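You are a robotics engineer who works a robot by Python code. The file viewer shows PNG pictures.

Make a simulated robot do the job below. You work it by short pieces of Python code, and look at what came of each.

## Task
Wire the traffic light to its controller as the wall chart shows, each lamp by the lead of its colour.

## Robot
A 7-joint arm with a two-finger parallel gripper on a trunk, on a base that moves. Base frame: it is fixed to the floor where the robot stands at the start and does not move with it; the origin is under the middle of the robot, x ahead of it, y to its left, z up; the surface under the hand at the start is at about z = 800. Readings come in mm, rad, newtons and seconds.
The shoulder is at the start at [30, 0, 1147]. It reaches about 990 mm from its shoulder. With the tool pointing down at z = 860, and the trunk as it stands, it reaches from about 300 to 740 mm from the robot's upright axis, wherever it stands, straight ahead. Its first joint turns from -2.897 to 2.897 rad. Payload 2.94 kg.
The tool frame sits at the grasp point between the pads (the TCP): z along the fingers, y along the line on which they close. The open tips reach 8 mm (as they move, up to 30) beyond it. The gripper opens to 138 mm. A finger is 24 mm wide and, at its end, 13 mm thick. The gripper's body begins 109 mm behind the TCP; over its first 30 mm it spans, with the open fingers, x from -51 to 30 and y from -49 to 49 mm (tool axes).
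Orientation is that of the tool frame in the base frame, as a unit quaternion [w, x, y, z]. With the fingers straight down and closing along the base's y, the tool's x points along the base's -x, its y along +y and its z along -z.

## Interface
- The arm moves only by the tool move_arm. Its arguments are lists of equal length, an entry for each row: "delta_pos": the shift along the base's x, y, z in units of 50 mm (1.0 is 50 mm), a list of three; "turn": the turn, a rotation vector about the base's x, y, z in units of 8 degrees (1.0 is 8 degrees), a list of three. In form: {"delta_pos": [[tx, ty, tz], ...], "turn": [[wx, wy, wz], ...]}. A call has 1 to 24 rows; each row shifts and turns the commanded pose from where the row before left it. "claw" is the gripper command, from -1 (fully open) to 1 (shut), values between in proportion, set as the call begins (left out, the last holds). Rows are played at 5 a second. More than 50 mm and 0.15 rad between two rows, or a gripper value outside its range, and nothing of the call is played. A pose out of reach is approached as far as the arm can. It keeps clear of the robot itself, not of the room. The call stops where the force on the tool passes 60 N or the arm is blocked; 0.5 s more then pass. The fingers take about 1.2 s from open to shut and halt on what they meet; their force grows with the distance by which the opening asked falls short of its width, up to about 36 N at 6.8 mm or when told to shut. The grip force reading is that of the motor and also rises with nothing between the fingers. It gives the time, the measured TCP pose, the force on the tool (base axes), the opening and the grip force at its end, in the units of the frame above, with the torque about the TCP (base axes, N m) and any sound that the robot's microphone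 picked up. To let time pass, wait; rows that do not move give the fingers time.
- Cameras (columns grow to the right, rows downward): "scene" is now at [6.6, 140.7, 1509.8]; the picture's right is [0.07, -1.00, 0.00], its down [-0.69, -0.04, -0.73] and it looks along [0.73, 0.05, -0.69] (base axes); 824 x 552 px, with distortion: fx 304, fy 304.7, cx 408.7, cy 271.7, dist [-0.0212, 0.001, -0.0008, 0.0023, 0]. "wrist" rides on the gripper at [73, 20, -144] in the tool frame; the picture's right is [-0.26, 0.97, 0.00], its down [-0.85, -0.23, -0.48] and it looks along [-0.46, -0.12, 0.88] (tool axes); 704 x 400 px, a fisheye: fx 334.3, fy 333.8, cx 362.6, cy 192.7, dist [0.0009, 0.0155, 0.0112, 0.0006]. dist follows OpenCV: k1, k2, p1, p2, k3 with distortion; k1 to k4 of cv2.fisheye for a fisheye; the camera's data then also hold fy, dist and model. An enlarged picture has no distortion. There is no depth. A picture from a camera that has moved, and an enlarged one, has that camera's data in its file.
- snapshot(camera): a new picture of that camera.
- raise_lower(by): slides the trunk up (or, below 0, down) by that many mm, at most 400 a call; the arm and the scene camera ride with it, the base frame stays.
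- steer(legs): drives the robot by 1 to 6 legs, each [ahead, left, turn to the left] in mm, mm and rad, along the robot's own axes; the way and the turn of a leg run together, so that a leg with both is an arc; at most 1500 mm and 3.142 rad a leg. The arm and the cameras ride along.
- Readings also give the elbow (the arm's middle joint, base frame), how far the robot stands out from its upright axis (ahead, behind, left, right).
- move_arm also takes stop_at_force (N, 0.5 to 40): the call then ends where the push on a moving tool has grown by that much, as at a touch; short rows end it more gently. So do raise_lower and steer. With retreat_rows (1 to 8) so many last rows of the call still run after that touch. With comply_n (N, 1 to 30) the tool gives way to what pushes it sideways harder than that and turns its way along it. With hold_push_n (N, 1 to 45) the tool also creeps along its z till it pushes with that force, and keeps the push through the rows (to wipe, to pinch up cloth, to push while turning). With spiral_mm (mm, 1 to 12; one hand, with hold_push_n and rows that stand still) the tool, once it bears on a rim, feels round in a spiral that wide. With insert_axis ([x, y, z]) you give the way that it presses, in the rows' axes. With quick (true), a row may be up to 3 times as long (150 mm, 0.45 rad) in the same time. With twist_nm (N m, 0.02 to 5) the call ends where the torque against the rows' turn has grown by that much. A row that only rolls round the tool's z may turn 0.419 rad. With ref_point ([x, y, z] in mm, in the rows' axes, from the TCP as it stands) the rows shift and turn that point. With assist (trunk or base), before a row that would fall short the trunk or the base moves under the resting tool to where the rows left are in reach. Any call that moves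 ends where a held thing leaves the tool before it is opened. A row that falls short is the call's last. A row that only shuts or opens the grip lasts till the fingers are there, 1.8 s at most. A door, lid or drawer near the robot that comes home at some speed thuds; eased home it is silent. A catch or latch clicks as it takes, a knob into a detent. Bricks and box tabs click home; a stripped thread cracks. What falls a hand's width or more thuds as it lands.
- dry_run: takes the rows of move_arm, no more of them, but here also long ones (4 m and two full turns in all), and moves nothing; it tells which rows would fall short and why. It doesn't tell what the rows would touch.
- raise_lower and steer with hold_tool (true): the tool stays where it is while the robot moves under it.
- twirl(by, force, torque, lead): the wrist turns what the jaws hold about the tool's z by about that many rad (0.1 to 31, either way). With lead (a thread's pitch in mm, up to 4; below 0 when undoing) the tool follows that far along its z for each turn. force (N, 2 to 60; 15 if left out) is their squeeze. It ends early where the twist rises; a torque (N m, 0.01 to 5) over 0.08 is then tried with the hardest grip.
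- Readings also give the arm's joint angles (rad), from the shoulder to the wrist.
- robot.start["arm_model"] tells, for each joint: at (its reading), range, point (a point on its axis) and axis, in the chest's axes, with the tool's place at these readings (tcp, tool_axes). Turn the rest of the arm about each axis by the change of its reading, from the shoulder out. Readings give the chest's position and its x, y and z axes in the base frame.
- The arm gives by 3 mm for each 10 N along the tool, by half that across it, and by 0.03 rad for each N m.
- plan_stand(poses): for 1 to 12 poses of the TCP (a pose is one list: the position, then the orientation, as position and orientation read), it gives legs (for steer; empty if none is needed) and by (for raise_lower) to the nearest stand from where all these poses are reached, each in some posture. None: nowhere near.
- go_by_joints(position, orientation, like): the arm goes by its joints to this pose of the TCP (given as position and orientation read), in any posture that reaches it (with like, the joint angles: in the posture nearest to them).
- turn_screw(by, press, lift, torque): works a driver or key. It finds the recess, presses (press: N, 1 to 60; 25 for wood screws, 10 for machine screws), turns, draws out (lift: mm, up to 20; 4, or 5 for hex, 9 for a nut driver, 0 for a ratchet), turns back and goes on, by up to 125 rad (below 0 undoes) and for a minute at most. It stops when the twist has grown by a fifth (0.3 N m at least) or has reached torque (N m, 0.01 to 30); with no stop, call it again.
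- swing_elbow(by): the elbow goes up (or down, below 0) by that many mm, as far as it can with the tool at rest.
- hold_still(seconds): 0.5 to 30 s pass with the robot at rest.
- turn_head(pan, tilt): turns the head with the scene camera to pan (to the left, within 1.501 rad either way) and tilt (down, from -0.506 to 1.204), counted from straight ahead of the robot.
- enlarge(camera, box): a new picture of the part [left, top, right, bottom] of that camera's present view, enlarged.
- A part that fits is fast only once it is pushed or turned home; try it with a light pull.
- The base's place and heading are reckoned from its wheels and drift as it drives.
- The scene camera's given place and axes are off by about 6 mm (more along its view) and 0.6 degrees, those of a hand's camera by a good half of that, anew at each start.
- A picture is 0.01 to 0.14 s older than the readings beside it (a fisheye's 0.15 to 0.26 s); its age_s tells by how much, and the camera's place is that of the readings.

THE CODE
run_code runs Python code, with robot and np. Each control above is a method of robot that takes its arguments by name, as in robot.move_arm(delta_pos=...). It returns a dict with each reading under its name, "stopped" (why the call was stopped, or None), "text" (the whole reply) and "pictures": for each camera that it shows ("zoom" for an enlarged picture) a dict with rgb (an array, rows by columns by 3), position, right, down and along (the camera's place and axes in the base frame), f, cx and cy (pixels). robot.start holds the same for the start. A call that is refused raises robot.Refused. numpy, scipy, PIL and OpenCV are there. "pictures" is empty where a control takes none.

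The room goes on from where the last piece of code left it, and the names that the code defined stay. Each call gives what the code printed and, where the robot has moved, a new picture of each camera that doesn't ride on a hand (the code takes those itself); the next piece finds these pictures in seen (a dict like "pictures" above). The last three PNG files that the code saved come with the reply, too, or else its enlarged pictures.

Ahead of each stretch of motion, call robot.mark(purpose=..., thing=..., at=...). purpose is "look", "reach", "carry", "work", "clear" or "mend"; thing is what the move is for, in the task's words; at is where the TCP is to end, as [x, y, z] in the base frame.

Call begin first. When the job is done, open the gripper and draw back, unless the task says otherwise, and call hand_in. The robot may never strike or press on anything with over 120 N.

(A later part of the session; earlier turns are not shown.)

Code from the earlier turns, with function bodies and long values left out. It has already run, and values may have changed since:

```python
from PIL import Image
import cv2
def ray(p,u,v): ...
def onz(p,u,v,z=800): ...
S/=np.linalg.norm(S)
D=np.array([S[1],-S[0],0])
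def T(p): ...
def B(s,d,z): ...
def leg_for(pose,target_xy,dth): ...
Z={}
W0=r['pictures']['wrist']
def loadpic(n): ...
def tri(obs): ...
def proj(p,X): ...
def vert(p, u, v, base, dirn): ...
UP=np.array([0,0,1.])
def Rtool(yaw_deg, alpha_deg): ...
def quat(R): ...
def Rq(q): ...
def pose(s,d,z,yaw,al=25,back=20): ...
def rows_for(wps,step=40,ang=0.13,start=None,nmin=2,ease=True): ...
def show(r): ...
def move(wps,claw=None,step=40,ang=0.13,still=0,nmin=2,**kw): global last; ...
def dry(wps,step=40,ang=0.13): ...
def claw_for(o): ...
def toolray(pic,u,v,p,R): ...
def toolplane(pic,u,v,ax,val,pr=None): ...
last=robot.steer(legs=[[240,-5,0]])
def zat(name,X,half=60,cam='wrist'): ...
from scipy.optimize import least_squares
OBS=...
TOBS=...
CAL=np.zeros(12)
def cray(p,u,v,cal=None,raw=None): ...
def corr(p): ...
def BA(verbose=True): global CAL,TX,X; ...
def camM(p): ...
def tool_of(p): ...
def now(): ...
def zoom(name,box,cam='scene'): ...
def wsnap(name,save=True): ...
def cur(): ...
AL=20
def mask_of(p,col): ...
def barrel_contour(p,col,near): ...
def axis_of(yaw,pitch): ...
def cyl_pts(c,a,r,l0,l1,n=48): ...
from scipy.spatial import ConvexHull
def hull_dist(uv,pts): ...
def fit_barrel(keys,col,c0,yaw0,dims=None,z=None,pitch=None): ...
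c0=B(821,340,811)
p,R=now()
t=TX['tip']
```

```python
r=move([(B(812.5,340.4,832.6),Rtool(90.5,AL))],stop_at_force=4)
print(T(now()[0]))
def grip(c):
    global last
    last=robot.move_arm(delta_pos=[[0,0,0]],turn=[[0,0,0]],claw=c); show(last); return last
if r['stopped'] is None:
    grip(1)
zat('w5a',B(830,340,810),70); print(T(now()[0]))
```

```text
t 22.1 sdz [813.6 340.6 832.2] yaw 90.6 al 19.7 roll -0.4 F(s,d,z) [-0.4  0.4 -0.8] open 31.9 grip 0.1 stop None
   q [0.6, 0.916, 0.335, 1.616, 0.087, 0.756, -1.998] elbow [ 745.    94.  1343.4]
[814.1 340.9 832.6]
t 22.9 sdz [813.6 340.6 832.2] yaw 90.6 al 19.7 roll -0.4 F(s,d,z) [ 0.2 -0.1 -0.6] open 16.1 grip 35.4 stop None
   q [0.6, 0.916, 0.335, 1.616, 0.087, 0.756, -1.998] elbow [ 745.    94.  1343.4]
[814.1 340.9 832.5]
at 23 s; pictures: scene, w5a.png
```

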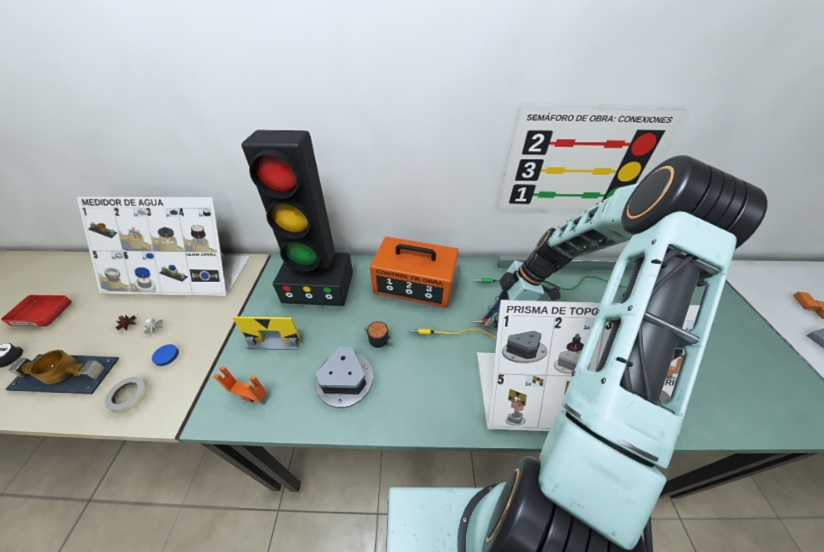

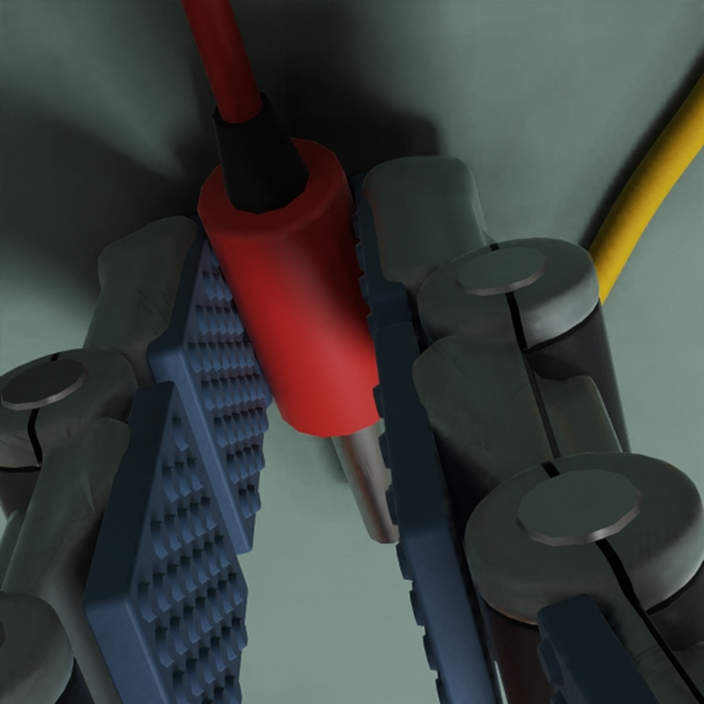

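```python
k='w5a'; p,R=Z[k]['tcp'],Z[k]['R']; q=corr(Z[k])
x=fit_barrel([k],'r',c0,90,dims=(7.94,32),pitch=0); print('in tool',R.T@(x[:3]-p))
for uv in [(272,400),(250,552),(185,345)]: print(uv,toolplane(q,*uv,1,-8.45,(p,R)),toolplane(q,*uv,0,-11.7 if uv[1]>390 else 11.7,(p,R)))
print('rear',toolplane(q,268,187,1,0,(p,R)),'boot',toolplane(q,240,108,1,0,(p,R)))
q=corr(Z['s4sock']); ZT=805
a_=onz(q,70,300,ZT); b_=onz(q,331,310,ZT); dn=(a_-b_)/np.linalg.norm(a_-b_); print(T(a_),T(b_))
SK={}
for n,uv in dict(R=(102,266),Y=(184,269.5),G=(266,273)).items(): SK[n]=vert(q,*uv,a_,dn); print(n,T(SK[n]))
a_=onz(q,448,260,ZT); b_=onz(q,753,319,ZT); dn=(a_-b_)/np.linalg.norm(a_-b_); print(T(a_),T(b_))
for n,uv in {'1':(516,237),'2':(595,252.5),'3':(675.5,268)}.items(): SK[n]=vert(q,*uv,a_,dn); print(n,T(SK[n]))
print('prism',T(onz(q,468,481,ZT)),T(onz(q,466,407,ZT+45)),T(onz(q,466,374,ZT+45)),'tgt',T(onz(q,153,436,ZT+4)),T(onz(q,112,359,ZT+105)),T(onz(q,152,463,ZT+6)))
wps=[(B(850,340,875),Rtool(90,AL)),(B(980,335,895),Rtool(80,AL)),(B(1130,340,905),Rtool(45,AL)),(B(1230,320,900),Rtool(15,AL))]
dry(wps,step=28)
```

```text
barrel ['w5a'] [823.8 341.7 809.7] yaw,pitch [89.7  0. ] dims [] rms 7.18
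in tool [-1.4 -0.7 24.7]
(272, 400) [-14.1  -8.4  25.8] [-11.7  -7.6  21. ]
(250, 552) [ -9.7  -8.4 -14.1] [-11.7  -9.2 -10.8]
(185, 345) [ 11.8  -8.4 -10.9] [ 11.7  -8.5 -10.8]
rear [15.7  0.  14.5] boot [25.4  0.  11.6]
[1441.3  397.1  805. ] [1244.3  393.5  805. ]
R [1405.9  396.5  845.3]
Y [1345.8  395.3  844.8]
G [1286.   394.2  844.3]
[1162.8  445.8  805. ] [930.6 394.5 805. ]
1 [1107.6  433.6  846.1]
2 [1048.5  420.6  845.4]
3 [989.7 407.5 845. ]
prism [1127.8  251.3  805. ] [1128.8  278.4  850. ] [1131.5  304.7  850. ] tgt [1343.7  277.2  809. ] [1340.8  265.   910. ] [1337.5  255.   811. ]
18 every row is in reach
at 23 s; pictures: scene
```

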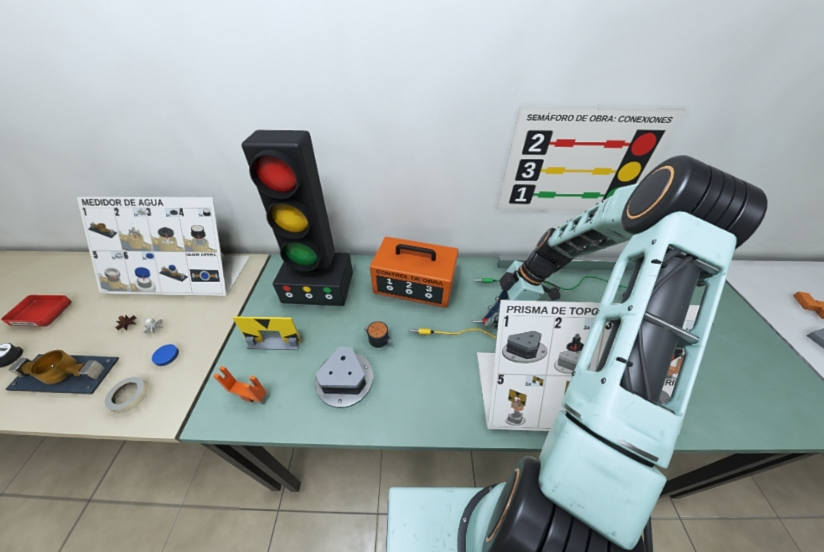

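```python
robot.mark(purpose='carry',thing='red lead, plug to the red socket of the traffic light',at=list(B(1406,336,866)))
r=move([(B(850,341,868),Rtool(90,AL)),(B(980,342,880),Rtool(80,AL)),(B(1140,347,888),Rtool(45,AL))],step=25)
wsnap('w6'); zoom('s7',[330,225,690,400]); Image.fromarray(Z['s7']['rgb']).save('s7.png')
zat('w6a',SK['Y'],75)
```

```text
t 24.1 sdz [882.7 341.3 872.8] yaw 87.4 al 19.7 roll 0.1 F(s,d,z) [-0.4  1.   0.1] open 0.0 grip 28.8 stop stopped in row 5: the held thing left the tool; the commanded pose is now the measured one
   q [0.501, 0.798, 0.358, 1.716, 0.129, 0.726, -1.84] elbow [ 785.8   87.7 1374.8]
at 24 s; pictures: scene, w6.png, s7.png, w6a.png
```

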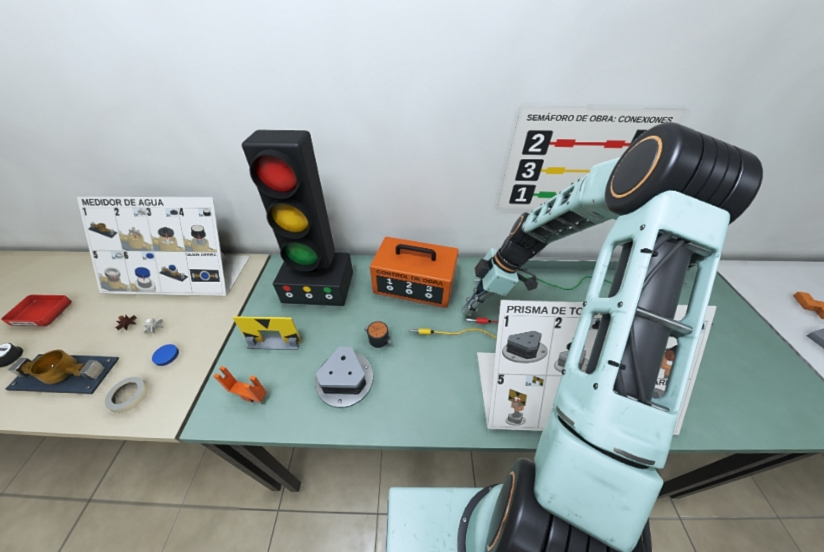

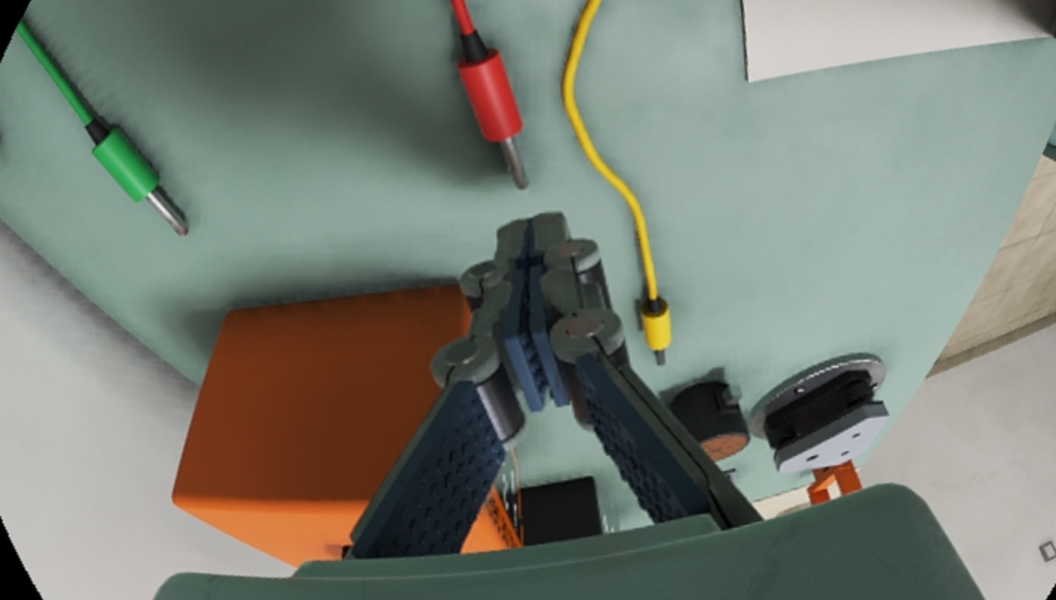

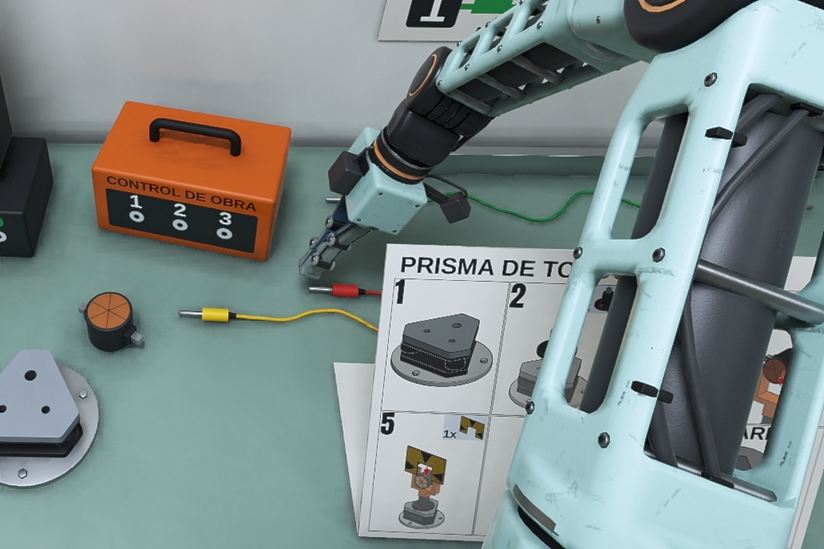

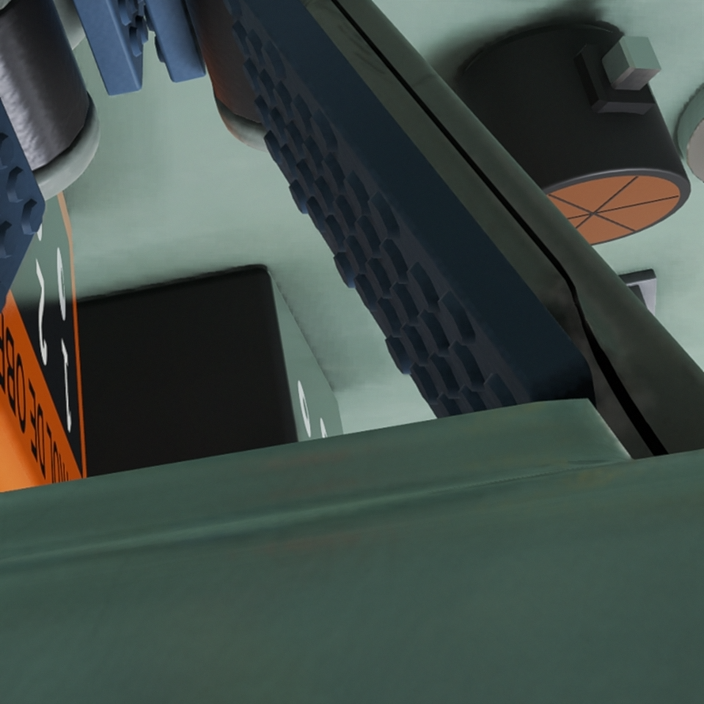

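```python
W0['cam']='wrist'; W0['tcp'],W0['R']=tool_of(W0); Z['W0']=W0
def tp(k,u,v,ax,val): return toolplane(corr(Z[k]),u,v,ax,val,(Z[k]['tcp'],Z[k]['R']))
for k,op,uvs in [('W0',138,[(552,146),(616,192),(134,297)]),('wf3',40,[(140,294),(479,209),(78,418),(537,314)]),('w3d',32,[(166,186),(504,104),(102,329),(561,221)]),('w5a',16,[(42,381),(500,268),(578,505)]),('w6',0,[(482/1.5,270/1.5),(572/1.5,249/1.5),(457/1.5,354/1.5),(586/1.5,326/1.5)])]:
    print(op,[tp(k,*uv,0,12.9) for uv in uvs])
print('tips138',tp('W0',492,125,0,11.7),tp('W0',225,193,0,11.7))
def tri_tool(obs):
    A=np.zeros((3,3)); b=np.zeros(3); rs=[toolray(corr(Z[k]),u,v,Z[k]['tcp'],Z[k]['R']) for k,u,v in obs]
    for o,d in rs:
        M=np.eye(3)-np.outer(d,d); A+=M; b+=M@o
    x=np.linalg.solve(A,b); return x,np.array([np.linalg.norm(np.cross(x-o,d)) for o,d in rs])
print('darkbox',tri_tool([('hand3',232,197),('s5hand',448,128),('s6',424,163)]),tp('hand3',232,197,0,-51),tp('hand3',284,134,0,-51),tp('s6',424,163,0,-51),tp('s6',465,109,0,-51))
zoom('s7h',[430,240,570,334]); zoom('w6b',[260,0,420,160],'wrist'); zoom('w6c',[270,120,430,280],'wrist')
x=fit_barrel(['w6b'],'r',B(831,340,812),90,dims=(7.94,32),pitch=0)
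```

```text
138 [array([ 12.9,  82. , -35.5]), array([ 12.9,  84.3, -74.2]), array([ 12.9, -84.4, -74.6])]
40 [array([ 12.9, -34.2, -12.5]), array([ 12.9,  34. , -12.6]), array([ 12.9, -35.1, -52.5]), array([ 12.9,  35. , -53.2])]
32 [array([ 12.9, -30.2, -12.3]), array([ 12.9,  29.8, -13.5]), array([ 12.9, -30.9, -53.3]), array([ 12.9,  30.9, -53. ])]
16 [array([ 12.9, -21.6, -13.5]), array([ 12.9,  21.2, -14. ]), array([ 12.9,  22.3, -54.5])]
0 [array([ 12.9, -13.6, -15.7]), array([ 12.9,  13.3, -16.8]), array([ 12.9, -15.1, -56.5]), array([ 12.9,  14.1, -56.9])]
tips138 [11.7 69.9  2.6] [ 11.7 -71.5   2.6]
darkbox (array([ -49.8,  -13.4, -126.3]), array([0.3, 0.7, 0.6])) [ -51.   -11.3 -126.6] [ -51.   -11.6 -159.6] [ -51.   -12.4 -126.7] [ -51.   -14.8 -158.9]
barrel ['w6b'] [846.8 343.3 813.1] yaw,pitch [87.2 -0. ] dims [] rms 0.55
at 24 s; pictures: 084_zoom.png, 086_zoom.png, 087_zoom.png
```

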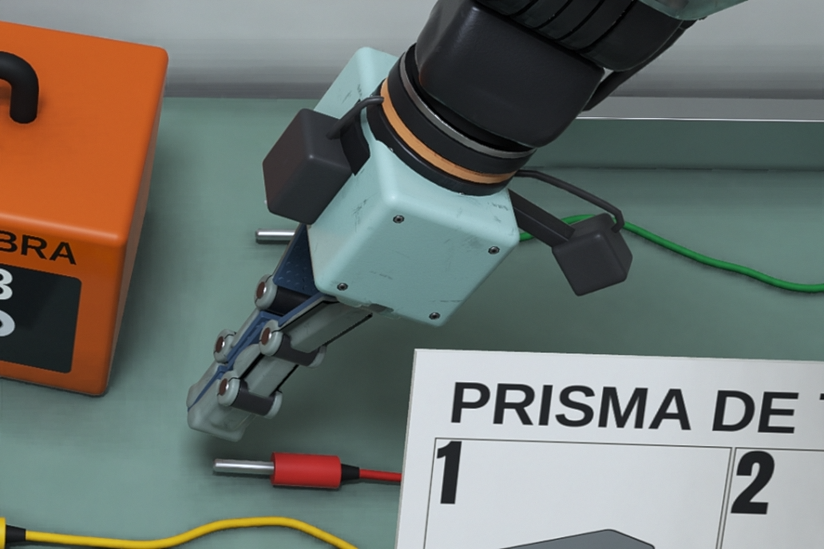

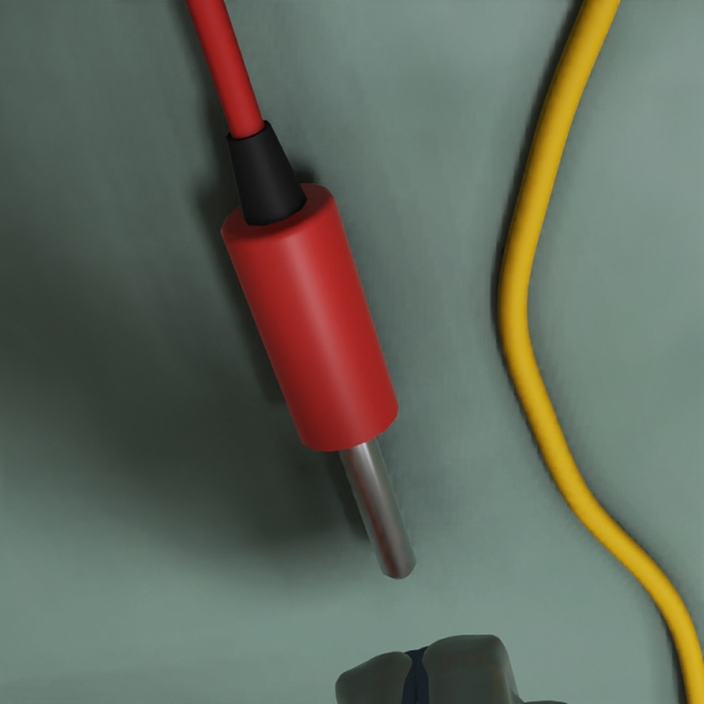

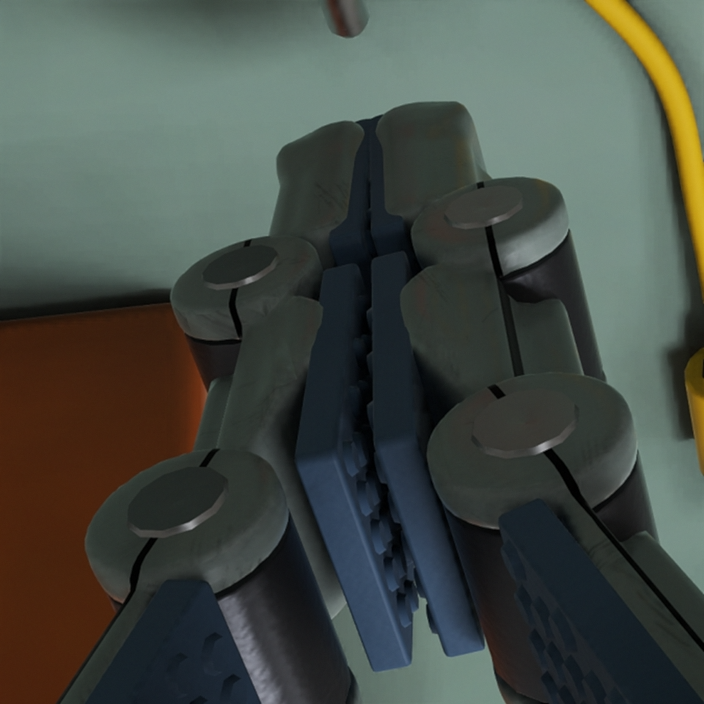

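```python
OBS['signb'].append(('w6',749/1.5,82/1.5)); OBS['yboot'].append(('w6',652/1.5,298/1.5))
OBS['TLbr'].append(('w6a',269,265)); OBS['prismc']=[('w6a',594,213),('s4sock',465.5,407.5)]
OBS['rboot2']=[('w6b',248,128),('s7h',359,473)]; OBS['rtip2']=[('w6b',397,565),('s7h',214,466)]
BA(False); print(TX['tip'],T(X['signb']),T(X['rrear']),T(X['prismc']))
x=fit_barrel(['w6b'],'r',B(846,343,812),88,dims=(7.94,32),pitch=0)
x=fit_barrel(['w6b','s7h'],'r',B(846,343,812),88,dims=(7.94,32),pitch=0)
AL=10
yaw=np.degrees(x[3]); f=axis_of(x[3],0); tz=TX['tip'][2]
ahead=(tz-1)*np.sin(np.radians(AL))+12*np.cos(np.radians(AL))+5-16
ztouch=x[2]-8+tz*np.cos(np.radians(AL))+12*np.sin(np.radians(AL))
g=x[:3]-ahead*f; g[2]=ztouch; print(T(g),ahead)
robot.mark(purpose='mend',thing='left plug of the red lead',at=list(g))
Rg=Rtool(yaw,AL)
r=move([(g+UP*32+f*8,Rg),(g+UP*8,Rg)],claw=claw_for(27),step=14)
zat('w7a',x[:3],70); print(T(now()[0]))
```

```text
cost 206.1 wrist dt [2.3 2.  2.4] [0.7 0.4 2.5] mrad [ -0.2 -18.8   3.2] [1.8 2.1 2.6] scene [ 3.2 10.  11. ] [-10.5 -13.3  -9. ]
[12.   0.9 29.9] [869.2 241.1 803.3] [805.9 340.2 807.4] [1135.5  278.4  854. ]
barrel ['w6b'] [846.6 342.7 809. ] yaw,pitch [86.9 -0. ] dims [] rms 0.52
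barrel ['w6b', 's7h'] [846.  342.5 810.1] yaw,pitch [86.9  0. ] dims [] rms 3.19
[840.2 342.2 833.6] 5.836821894504592
t 25.7 sdz [838.5 342.  841.1] yaw 86.9 al 10.1 roll -0.2 F(s,d,z) [-0.5 -1.2 -0.5] open 26.8 grip 0.0 stop None
   q [0.407, 0.822, 0.232, 1.707, 0.009, 0.653, -1.747] elbow [ 800.3  101.7 1368.9]
[838.8 342.9 842.1]
at 26 s; pictures: scene, w7a.png
```

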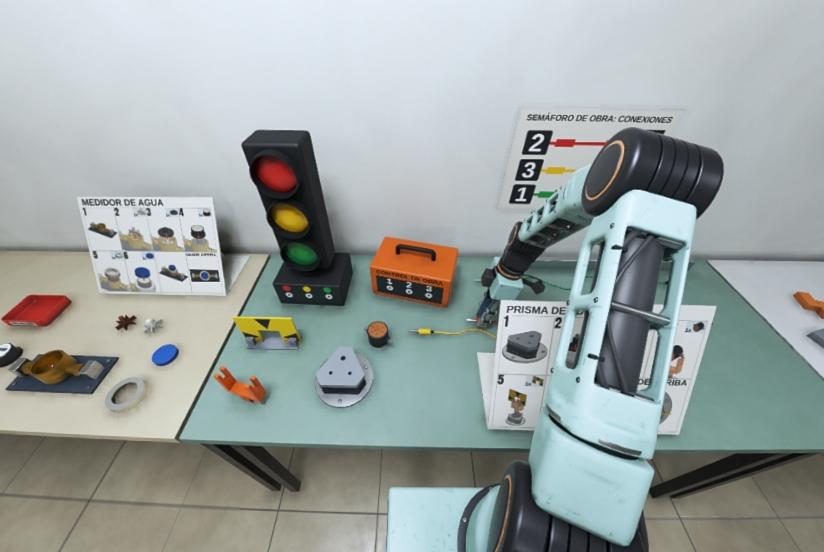

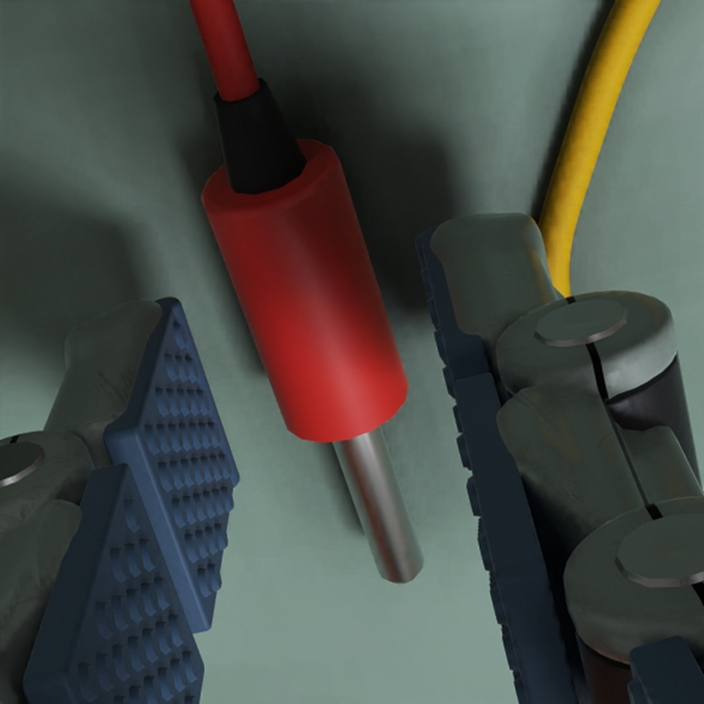

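```python
BA()
x=fit_barrel(['w7a'],'r',B(846,343,812),88,dims=(7.94,32),pitch=0)
p,R=now(); g=x[:3]-ahead*f; g[2]=826
r=move([(g,Rg)],step=2,stop_at_force=3); print(r['text']); print(T(now()[0]))
```

```text
cost 206.1 wrist dt [2.3 2.  2.4] [0.7 0.4 2.5] mrad [ -0.2 -18.8   3.2] [1.8 2.1 2.6] scene [ 3.2 10.  11. ] [-10.5 -13.3  -9. ]
rboot [796.2 340.6 806.1] sd [0.9 0.9 2.7] [0.7, 0.6, 0.6, 0.7]
rtip [868.4 340.6 806.4] sd [0.9 0.9 2.6] [1.0, 0.4, 0.1, 0.4, 0.7]
signb [869.2 241.1 803.3] sd [0.9 1.1 2.6] [2.0, 1.6, 0.5, 4.9]
gboot [770.2 506.6 809. ] sd [1.5 1.2 2.8] [1.8, 0.7, 0.6]
gtip [842.1 507.2 808.4] sd [1.5 1.1 2.7] [0.9, 0.7, 0.8]
ytip [1053.   305.2  807.8] sd [1.6 1.4 3.2] [0.4, 0.2]
yboot [982.2 301.5 811.3] sd [1.2 1.2 2.9] [1.6, 0.9, 3.5]
signTL [ 868.6  199.9 1063.2] sd [1.1 1.4 2.7] [1.1, 0.3]
TLbr [1248.   392.7  809.2] sd [2.1 1.9 3. ] [2.6, 0.6, 1.0]
TLtr [1245.6  392.1  895.2] sd [2.1 2.  2.9] [0.9, 0.9]
TLtl [1444.4  400.4  895.3] sd [3.  2.6 3.3] [0.0, 0.0]
trihole [1210.   186.2  860.1] sd [1.8 2.2 3. ] [1.1, 0.8]
tabFL [1554.2   13.9  810.5] sd [6.  6.9 7.4] [2.0, 1.9]
rrear [805.9 340.2 807.4] sd [0.9 0.9 2.7] [0.6, 0.7, 0.2]
prismc [1135.5  278.4  854. ] sd [1.5 1.8 2.8] [0.8, 2.3]
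rboot2 [817.8 339.8 813.7] sd [0.9 0.8 3.1] [0.7, 2.6]
rtip2 [887.8 344.1 812.7] sd [1.  0.9 2.9] [0.7, 2.4]
tip [12.   0.9 29.9] [0.1 0.1 2.7] [0.2, 0.4, 0.2, 0.8, 0.2, 0.1, 1.1, 0.3, 1.7, 0.2, 3.4, 1.7, 0.3, 0.5, 0.1]
mid [ 11.    3.  -43.9] [0.2 0.2 2.6] [0.8, 0.1, 0.3, 0.2, 0.5, 0.2]
capd [13.5 15.  -5.7] [0.6 0.4 2.9] [0.3, 0.4, 0.2, 0.2]
capp [ 13.2  16.4 -45.9] [0.6 0.4 2.7] [0.1, 0.1, 0.3, 0.2]
barrel ['w7a'] [838.7 343.  806. ] yaw,pitch [87.5 -0. ] dims [] rms 0.65
t 27.9 sdz [834.7 341.7 831.4] yaw 86.9 al 10.0 roll -0.2 F(s,d,z) [-0.4  0.2  0.6] open 26.8 grip 0.1 stop stopped in row 9: the force on the tool changed by as much as was asked; the commanded pose now lies on the row's line, as far along as the tool got
   q [0.414, 0.843, 0.23, 1.702, 0.003, 0.641, -1.754] elbow [ 799.1  106.4 1362.4]
clock: 27.9
position: [1147.5, 228.2, 831.4]
orientation: [0.081, -0.384, 0.919, 0.032]
force: [-0.1, -0.4, 0.6]
torque: [0.04, 0.0, 0.0]
opening: 26.8
grip_force: 0.1
joint angles: [0.414, 0.843, 0.23, 1.702, 0.003, 0.641, -1.754]
elbow: [947.9, 357.8, 1362.4]
joints allow a turn about the tool's z of: [5.585, -2.094]
trunk travel left (down, up): [-368.0, 86.0]
robot x, y, heading: [786.4, 633.1, -0.708]
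stands out: [584.0, 283.0, 283.0, 283.0]
chest position: [788.9, 634.3, 1147.0]
chest axes: [[0.7618, -0.6478, 0.0], [0.6478, 0.7618, 0.0], [0.0, 0.0, 1.0]]
head pan, tilt: [0.002, 0.78]
stopped in row 9: the force on the tool changed by as much as was asked; the commanded pose now lies on the row's line, as far along as the tool got
[834.6 340.8 832. ]
at 28 s; pictures: scene
```

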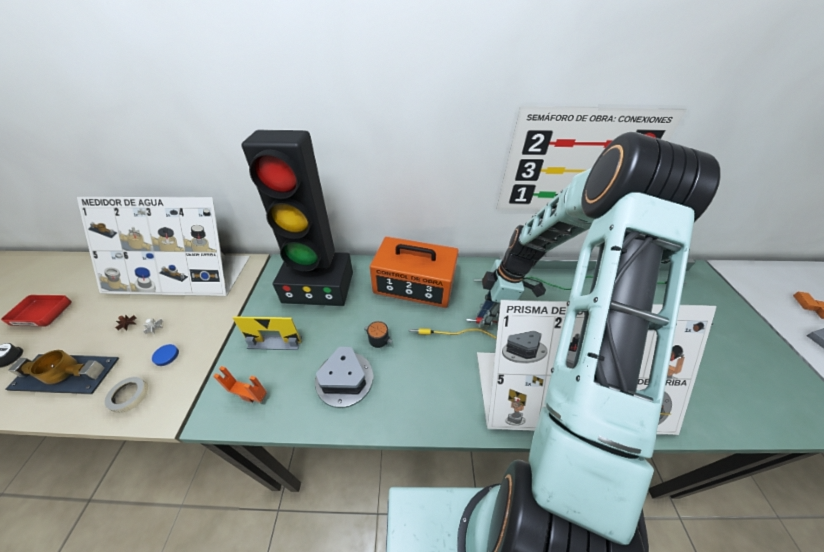

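```python
for n in ('prismc','rboot2','rtip2'): OBS.pop(n)
for n in OBS: OBS[n]=[o for o in OBS[n] if not o[0].startswith('w6')]
TOBS['tip']=[t for t in TOBS['tip'] if t[3]!='s6']
PRI={}
def BA(verbose=True):
    global CAL,X,TX
    names=list(OBS); tn=list(TOBS)
    raws={n:[(Z[k],ray(Z[k],u,v)) for k,u,v in OBS[n]] for n in names}
    traws={n:[(sx,sy,op,Z[k],ray(Z[k],u,v)) for sx,sy,op,k,u,v in TOBS[n]] for n in tn}
    x0=[np.zeros(12)]+[tri([(Z[k],u,v) for k,u,v in OBS[n]])[0] for n in names]+[np.array(dict(tip=[11,0,28],mid=[11,0,-45],capd=[13,12,-5],capp=[13,12,-50])[n],float) for n in tn]
    def res(x,lab=None):
        cal=x[:12]; out=[cal[0:3]/3.5,cal[3:6]/0.0065,cal[6:9]/7,cal[9:12]/0.0105]
        def one(n,p,raw,P,rigid=False):
            o,d=cray(p,0,0,cal,raw); L=np.linalg.norm(P-o); e=np.cross(P-o,d)
            sg=np.hypot(1.5*L/p['f'],0.15 if rigid else (0.5 if p.get('cam')=='wrist' else 1.0))
            out.append(e/sg)
            if lab is not None: lab.setdefault(n,[]).append(round(float(np.linalg.norm(e)),1))
        for i,n in enumerate(names):
            for p,raw in raws[n]: one(n,p,raw,x[12+3*i:15+3*i])
            if n in PRI: out.append([(x[14+3*i]-PRI[n])/0.7])
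        for j,n in enumerate(tn):
            t=x[12+3*(len(names)+j):15+3*(len(names)+j)]
            if n=='tip': out.append([(t[1]-0.5)/0.5])
            for sx,sy,op,p,raw in traws[n]: one(n,p,raw,p['tcp']+p['R']@np.array([sx*t[0],sy*(op/2+t[1]),t[2]]),p['cam']=='wrist')
        return np.concatenate(out)
    s=least_squares(res,np.concatenate(x0),x_scale='jac'); lab={}; res(s.x,lab)
    sd=np.sqrt(np.diag(np.linalg.inv(s.jac.T@s.jac)))
    CAL=s.x[:12].copy(); X={n:s.x[12+3*i:15+3*i] for i,n in enumerate(names)}; TX={n:s.x[12+3*(len(names)+j):15+3*(len(names)+j)] for j,n in enumerate(tn)}
    print('cost',round(2*s.cost,1),'wrist dt',CAL[:3],sd[:3],'mrad',CAL[3:6]*1e3,sd[3:6]*1e3,'scene',CAL[6:9],CAL[9:12]*1e3)
    for i,n in enumerate(names):
        if verbose is True or (verbose and n in verbose): print(n,T(X[n]),'sd',sd[12+3*i:15+3*i],lab[n])
    if verbose is True:
        for j,n in enumerate(tn): print(n,TX[n],sd[12+3*(len(names)+j):15+3*(len(names)+j)],lab[n])
PRI['rrear']=808
BA()
zat('w8a',B(838,343,808),70)
x=fit_barrel(['w7a'],'r',B(840,343,808),88,z=808,pitch=0)
x=fit_barrel(['w8a'],'r',B(840,343,808),88,z=808,pitch=0); p,R=now(); print(R.T@(x[:3]-p),T(p))
```

```text
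cost 63.2 wrist dt [-0.3  0.8  3.4] [0.9 0.5 1.6] mrad [-3.7 -9.6 -0.4] [2.1 2.8 2.7] scene [1.4 2.1 9.4] [-9.7 -7.4  3.9]
rboot [795.5 340.5 808.1] sd [0.9 0.7 1.8] [0.1, 0.6, 0.2, 0.5]
rtip [866.9 340.2 807.2] sd [0.9 0.7 1.5] [1.0, 0.5, 0.5, 0.3, 0.4]
signb [865.8 241.6 803.9] sd [0.9 1.1 1.7] [0.6, 0.3, 0.5]
gboot [771.2 505.8 809.4] sd [1.7 1.2 2.1] [0.7, 0.4, 0.7]
gtip [842.4 505.8 808.4] sd [1.7 1.  1.9] [0.9, 0.5, 1.1]
ytip [1050.   303.6  806.5] sd [1.8 1.4 2.6] [0.1, 0.1]
yboot [979.3 300.8 808.6] sd [1.6 1.2 2.5] [0.2, 0.2]
signTL [ 866.6  200.5 1063.9] sd [1.1 1.5 1.9] [0.3, 0.2]
TLbr [1246.2  391.1  802.7] sd [2.7 2.2 2.4] [0.5, 0.8]
TLtr [1243.7  389.6  890.5] sd [2.5 2.1 2.3] [0.5, 0.9]
TLtl [1443.5  397.1  888.4] sd [3.6 3.  2.9] [0.3, 0.4]
trihole [1205.7  185.   856.4] sd [2.  2.4 2.3] [0.1, 0.2]
tabFL [1550.8    9.7  802.8] sd [6.3 7.6 7.5] [3.2, 3.3]
rrear [805.7 340.2 808.3] sd [0.7 0.5 0.7] [0.4, 0.7, 1.1]
tip [11.8  0.5 29.1] [0.1 0.2 1.5] [0.3, 0.8, 0.2, 0.8, 0.2, 0.6, 1.2, 0.3, 1.6, 0.1, 0.2, 0.5, 0.1]
mid [ 10.7   2.7 -44.4] [0.2 0.2 1.4] [0.7, 0.6, 0.4, 0.1, 0.7, 0.1]
capd [13.4 14.2 -7. ] [0.6 0.4 1.8] [0.2, 0.3, 0.1, 0.1]
capp [ 13.1  15.4 -46.9] [0.6 0.4 1.6] [0.2, 0.1, 0.3, 0.1]
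barrel ['w7a'] [838.  342.8 808. ] yaw,pitch [87.8 -0. ] dims [7.76, 31.32] rms 0.67
barrel ['w8a'] [839.5 341.9 808. ] yaw,pitch [87.7 -0. ] dims [7.89, 31.72] rms 0.49
[-0.7 -0.9 24.5] [834.6 340.8 832. ]
at 28 s; pictures: w8a.png
```

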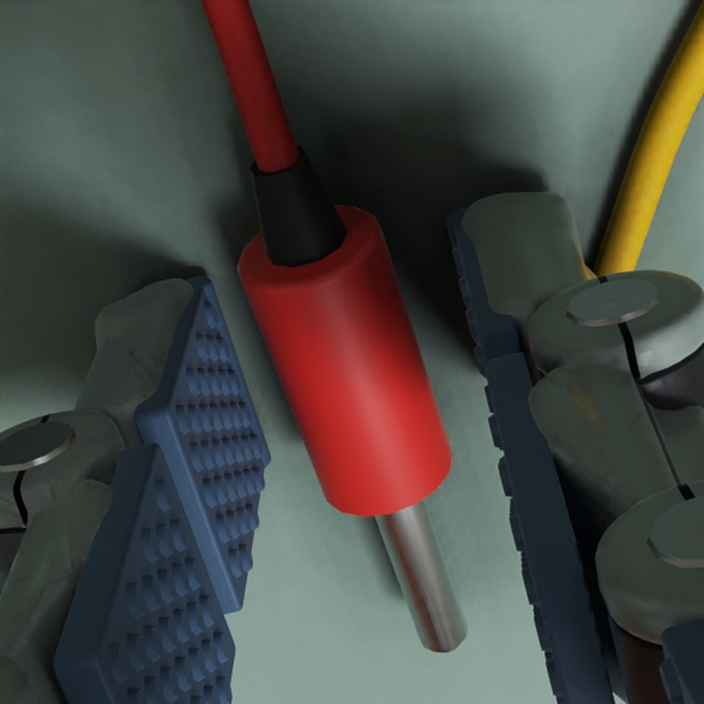

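```python
dv=(0.8*D-1.4*UP)/50
last=robot.move_arm(delta_pos=[list(dv/2),list(dv/2)]+[[0,0,0]]*3,turn=[[0,0,0]]*5,claw=1); show(last)
zat('w8b',B(838,343,808),70); print(T(now()[0]))
robot.mark(purpose='carry',thing='red lead, plug to the red socket of the traffic light',at=list(B(1406,336,866)))
r=move([(B(846,342,858),Rg)],step=10,still=2)
p,R=now(); zat('w9a',p+R@np.array([0,0,24.]),70); zoom('s9',[430,240,570,334]); Image.fromarray(Z['s9']['rgb']).save('s9.png')
```

```text
t 29.4 sdz [835.6 341.1 830.5] yaw 86.9 al 10.0 roll -0.1 F(s,d,z) [ 0.2 -2.   2.9] open 16.2 grip 35.8 stop None
   q [0.41, 0.845, 0.229, 1.698, 0.002, 0.642, -1.752] elbow [ 797.6  107.9 1361.2]
[835.6 341.6 830.6]
t 30.7 sdz [847.5 342.  855.9] yaw 86.5 al 10.0 roll 0.4 F(s,d,z) [-0.   0.1 -0.3] open 16.2 grip 35.8 stop None
   q [0.393, 0.791, 0.234, 1.709, 0.009, 0.686, -1.717] elbow [ 808.4   98.1 1375.5]
at 31 s; pictures: scene, w8b.png, w9a.png, s9.png
```

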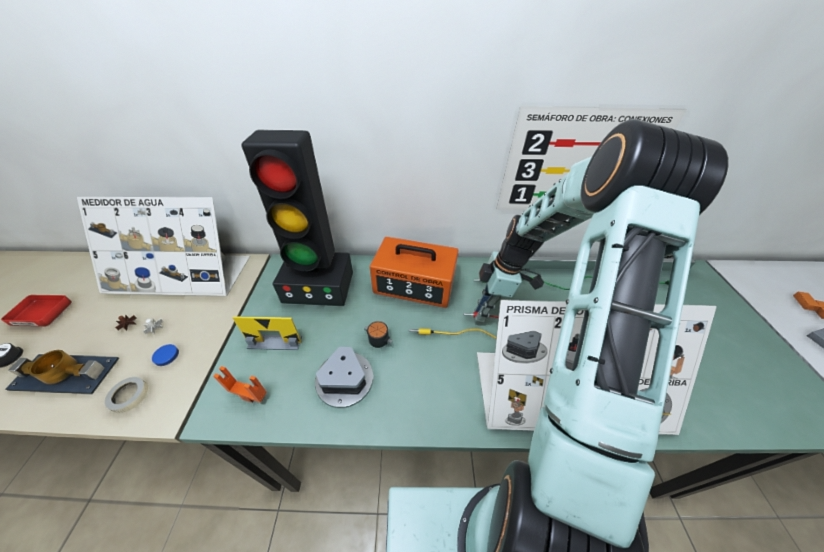

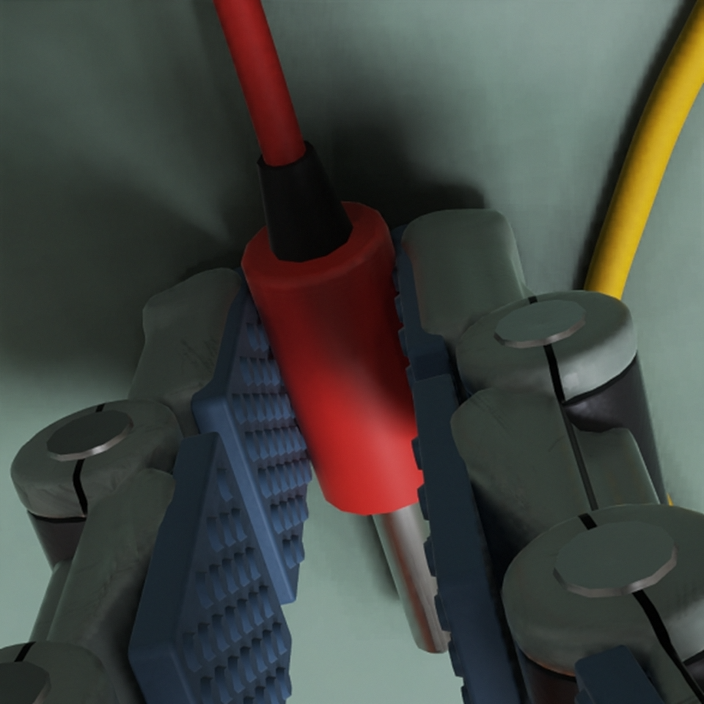

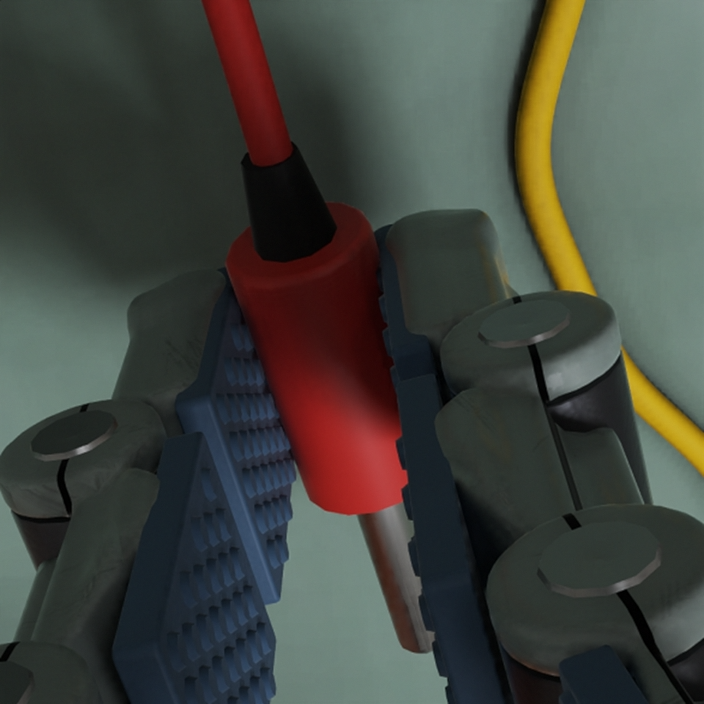

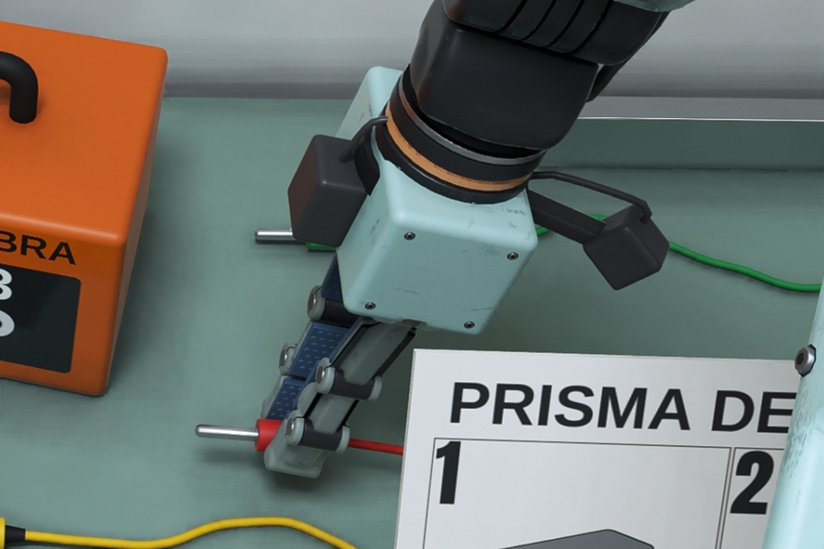

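```python
pg,Rg_=Z['w8b']['tcp'],Z['w8b']['R']
PC=Rg_.T@(x[:3]-pg); PC[1]=0; PA=Rg_.T@axis_of(x[3],0); PA[1]=0; PA/=np.linalg.norm(PA); print(PC,PA*100)
r=move([(B(980,342,872),Rtool(78,AL)),(B(1160,347,880),Rtool(42,AL))],step=22,still=2)
wsnap('w10'); zoom('s10',[300,205,660,400]); Image.fromarray(Z['s10']['rgb']).save('s10.png')
zat('w10a',SK['G'],75)
```

```text
[ 0.  0. 23.] [-98.5   0.   17.2]
t 34.4 sdz [1160.9  347.7  880.1] yaw 42.2 al 10.3 roll -0.5 F(s,d,z) [-0.1  0.1 -0.6] open 16.2 grip 35.6 stop None
   q [-0.487, 0.754, -0.086, 1.667, 0.195, 0.553, -0.445] elbow [1029.9   71.6 1383.1]
at 34 s; pictures: scene, w10.png, s10.png, w10a.png
```

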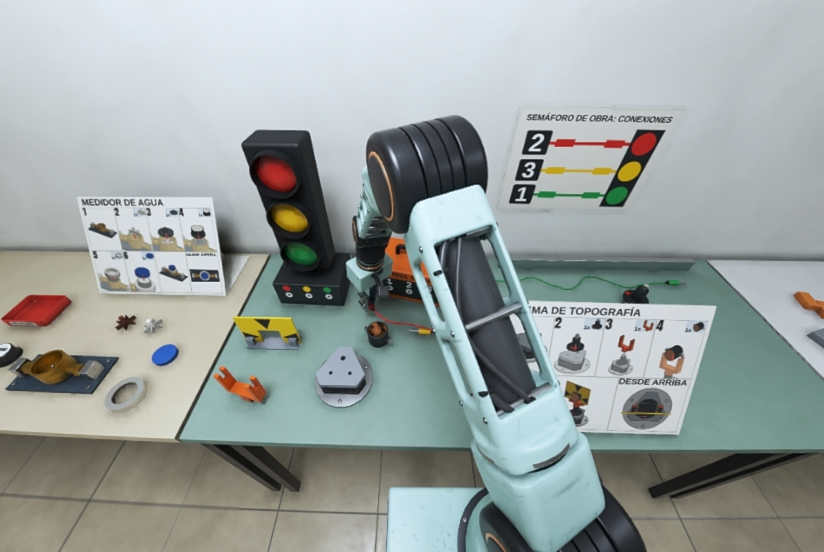

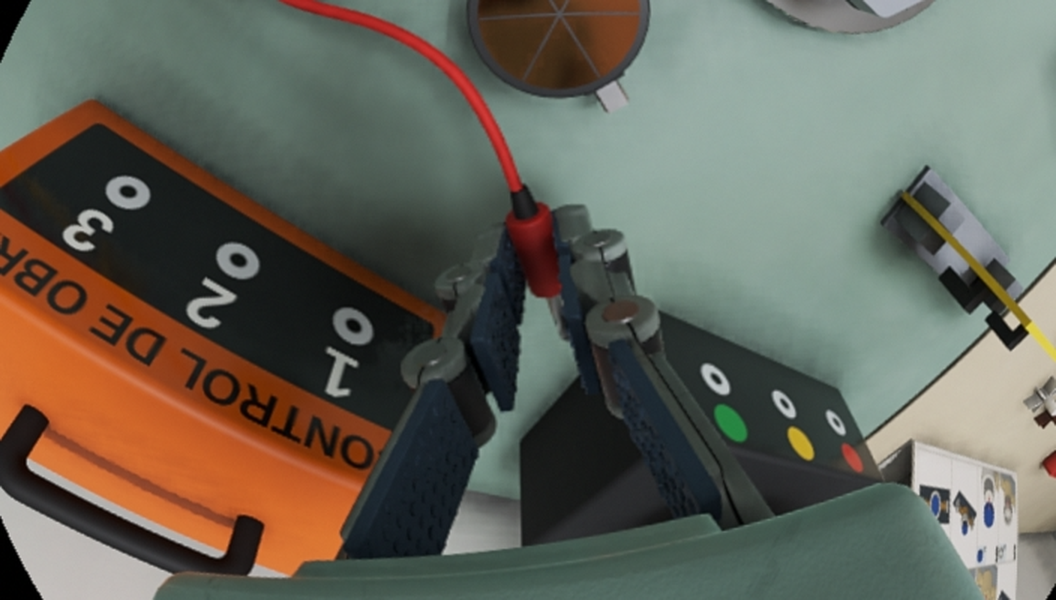

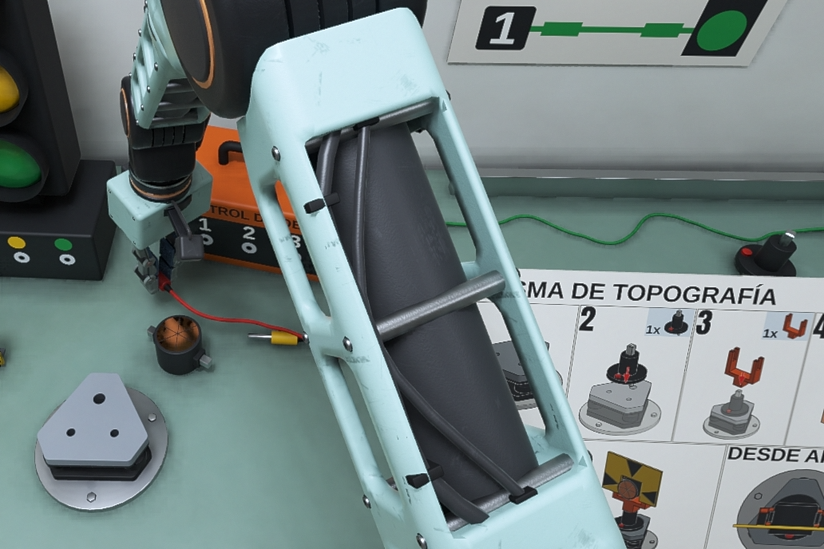

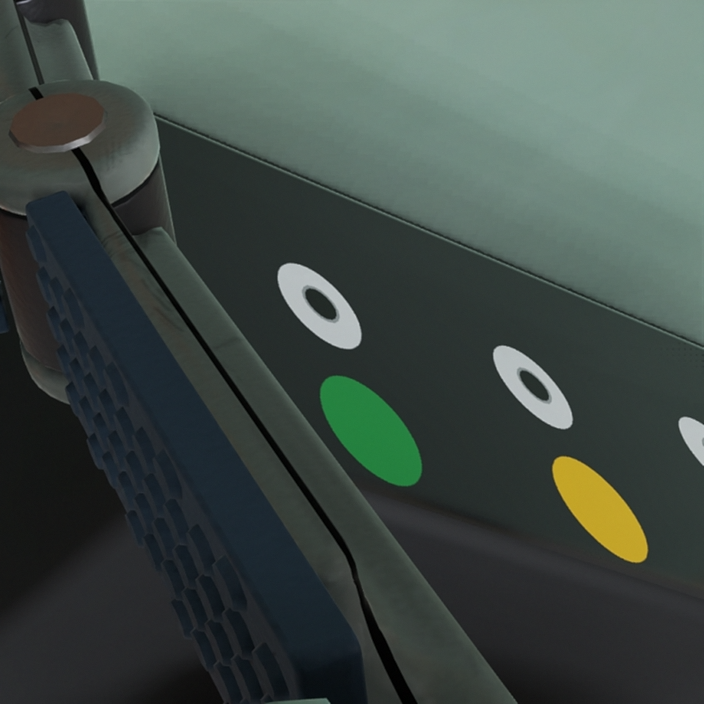

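```python
def zat(name,X_,half=60,cam='wrist',save=True):
    pic=robot.snapshot(camera=cam)['pictures'][cam]
    u,v=proj(pic,X_)[0]; hh=half if cam=='wrist' else half*2/3
    Hh,Ww=pic['rgb'].shape[:2]
    u=np.clip(u,half,Ww-half); v=np.clip(v,hh,Hh-hh)
    p=zoom(name,[u-half,v-hh,u+half,v+hh],cam)
    if save: Image.fromarray(p['rgb']).save(name+'.png')
    return p
def ring(k,Xp):
    p=Z[k]; q=corr(p); uv=proj(q,Xp)[0]; rad=12*p['f']/((Xp-q['position'])@q['along'])
    g=p['rgb'].min(2); Hh,Ww=g.shape
    u0,u1,v0,v1=int(max(uv[0]-2*rad,0)),int(min(uv[0]+2*rad,Ww)),int(max(uv[1]-2*rad,0)),int(min(uv[1]+2*rad,Hh))
    if u1-u0<8 or v1-v0<8: return None
    sc=4 if rad<30 else 1
    sub=cv2.resize(g[v0:v1,u0:u1],None,fx=sc,fy=sc,interpolation=cv2.INTER_CUBIC)
    hi=np.percentile(sub,98.5); lo=np.percentile(sub,20)
    m=(sub>lo+0.72*(hi-lo)).astype(np.uint8)
    cs,h=cv2.findContours(m,cv2.RETR_CCOMP,cv2.CHAIN_APPROX_NONE); best=None
    for c,hh in zip(cs,h[0]):
        if hh[3]>=0 and cv2.contourArea(c)>0.03*(rad*sc)**2:
            M=cv2.moments(c); cc=(np.array([M['m10'],M['m01']])/M['m00']+0.5)/sc-0.5+[u0,v0]
            if best is None or np.linalg.norm(cc-uv)<np.linalg.norm(best-uv): best=cc
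    return best
def add_sock(k,n):
    c=ring(k,SK[n])
    print(k,n,c,proj(corr(Z[k]),SK[n])[0])
    if c is not None: OBS['S'+n]=[o for o in OBS.get('S'+n,[]) if o[0]!=k]+[(k,c[0],c[1])]
for n in 'RYG123':
    zat('w10'+n,SK[n],58,save=n in 'R13'); add_sock('w10'+n,n); add_sock('s4sock',n)
OBS['prismc']=[('w10',560/1.5,15/1.5),('s4sock',465.5,407.5)]
BA(['S'+n for n in 'RYG123']+['prismc'])
for n in 'RYG123': SK[n]=X['S'+n]
```

```text
w10R R [306.7 299.5] [289.8 306.5]
s4sock R [101.4 266.1] [103.9 262.6]
w10Y Y [319.8 302.7] [298.  311.5]
s4sock Y [183.4 269.4] [186.3 266. ]
w10G G [335.8 305.7] [309.6 318.5]
s4sock G [265.8 272.9] [268.6 269.3]
w101 1 [385.9 317.9] [361.2 339.4]
s4sock 1 [515.6 236.7] [519.5 232.9]
w102 2 [394.2 346. ] [369.7 364.8]
s4sock 2 [594.1 252. ] [598.9 248.3]
w103 3 [404.5 370.6] [386.6 388.1]
s4sock 3 [674.5 267.8] [679.9 263.7]
cost 63.8 wrist dt [-0.4  0.7  3.4] [0.8 0.4 1.6] mrad [-4.2 -9.  -1.2] [1.7 2.3 2.2] scene [1.5 1.5 9. ] [-9.7 -6.6  4.8]
SR [1405.7  391.8  846. ] sd [4.  1.8 3. ] [0.0, 0.2]
SY [1346.   390.5  845.8] sd [4.  1.5 3.1] [0.0, 0.2]
SG [1286.3  389.1  845.5] sd [4.2 1.  3.6] [0.0, 0.0]
S1 [1109.7  428.9  845.8] sd [ 9.6  8.5 12.5] [0.1, 0.5]
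S2 [1051.7  415.1  846. ] sd [2.5 4.1 4.9] [0.1, 0.5]
S3 [993.5 401.7 845.7] sd [1.1 2.9 3.1] [0.1, 0.5]
prismc [1131.4  275.9  847.8] sd [1.4 0.8 3.9] [0.0, 0.1]
at 34 s; pictures: w10R.png, w101.png, w103.png
```

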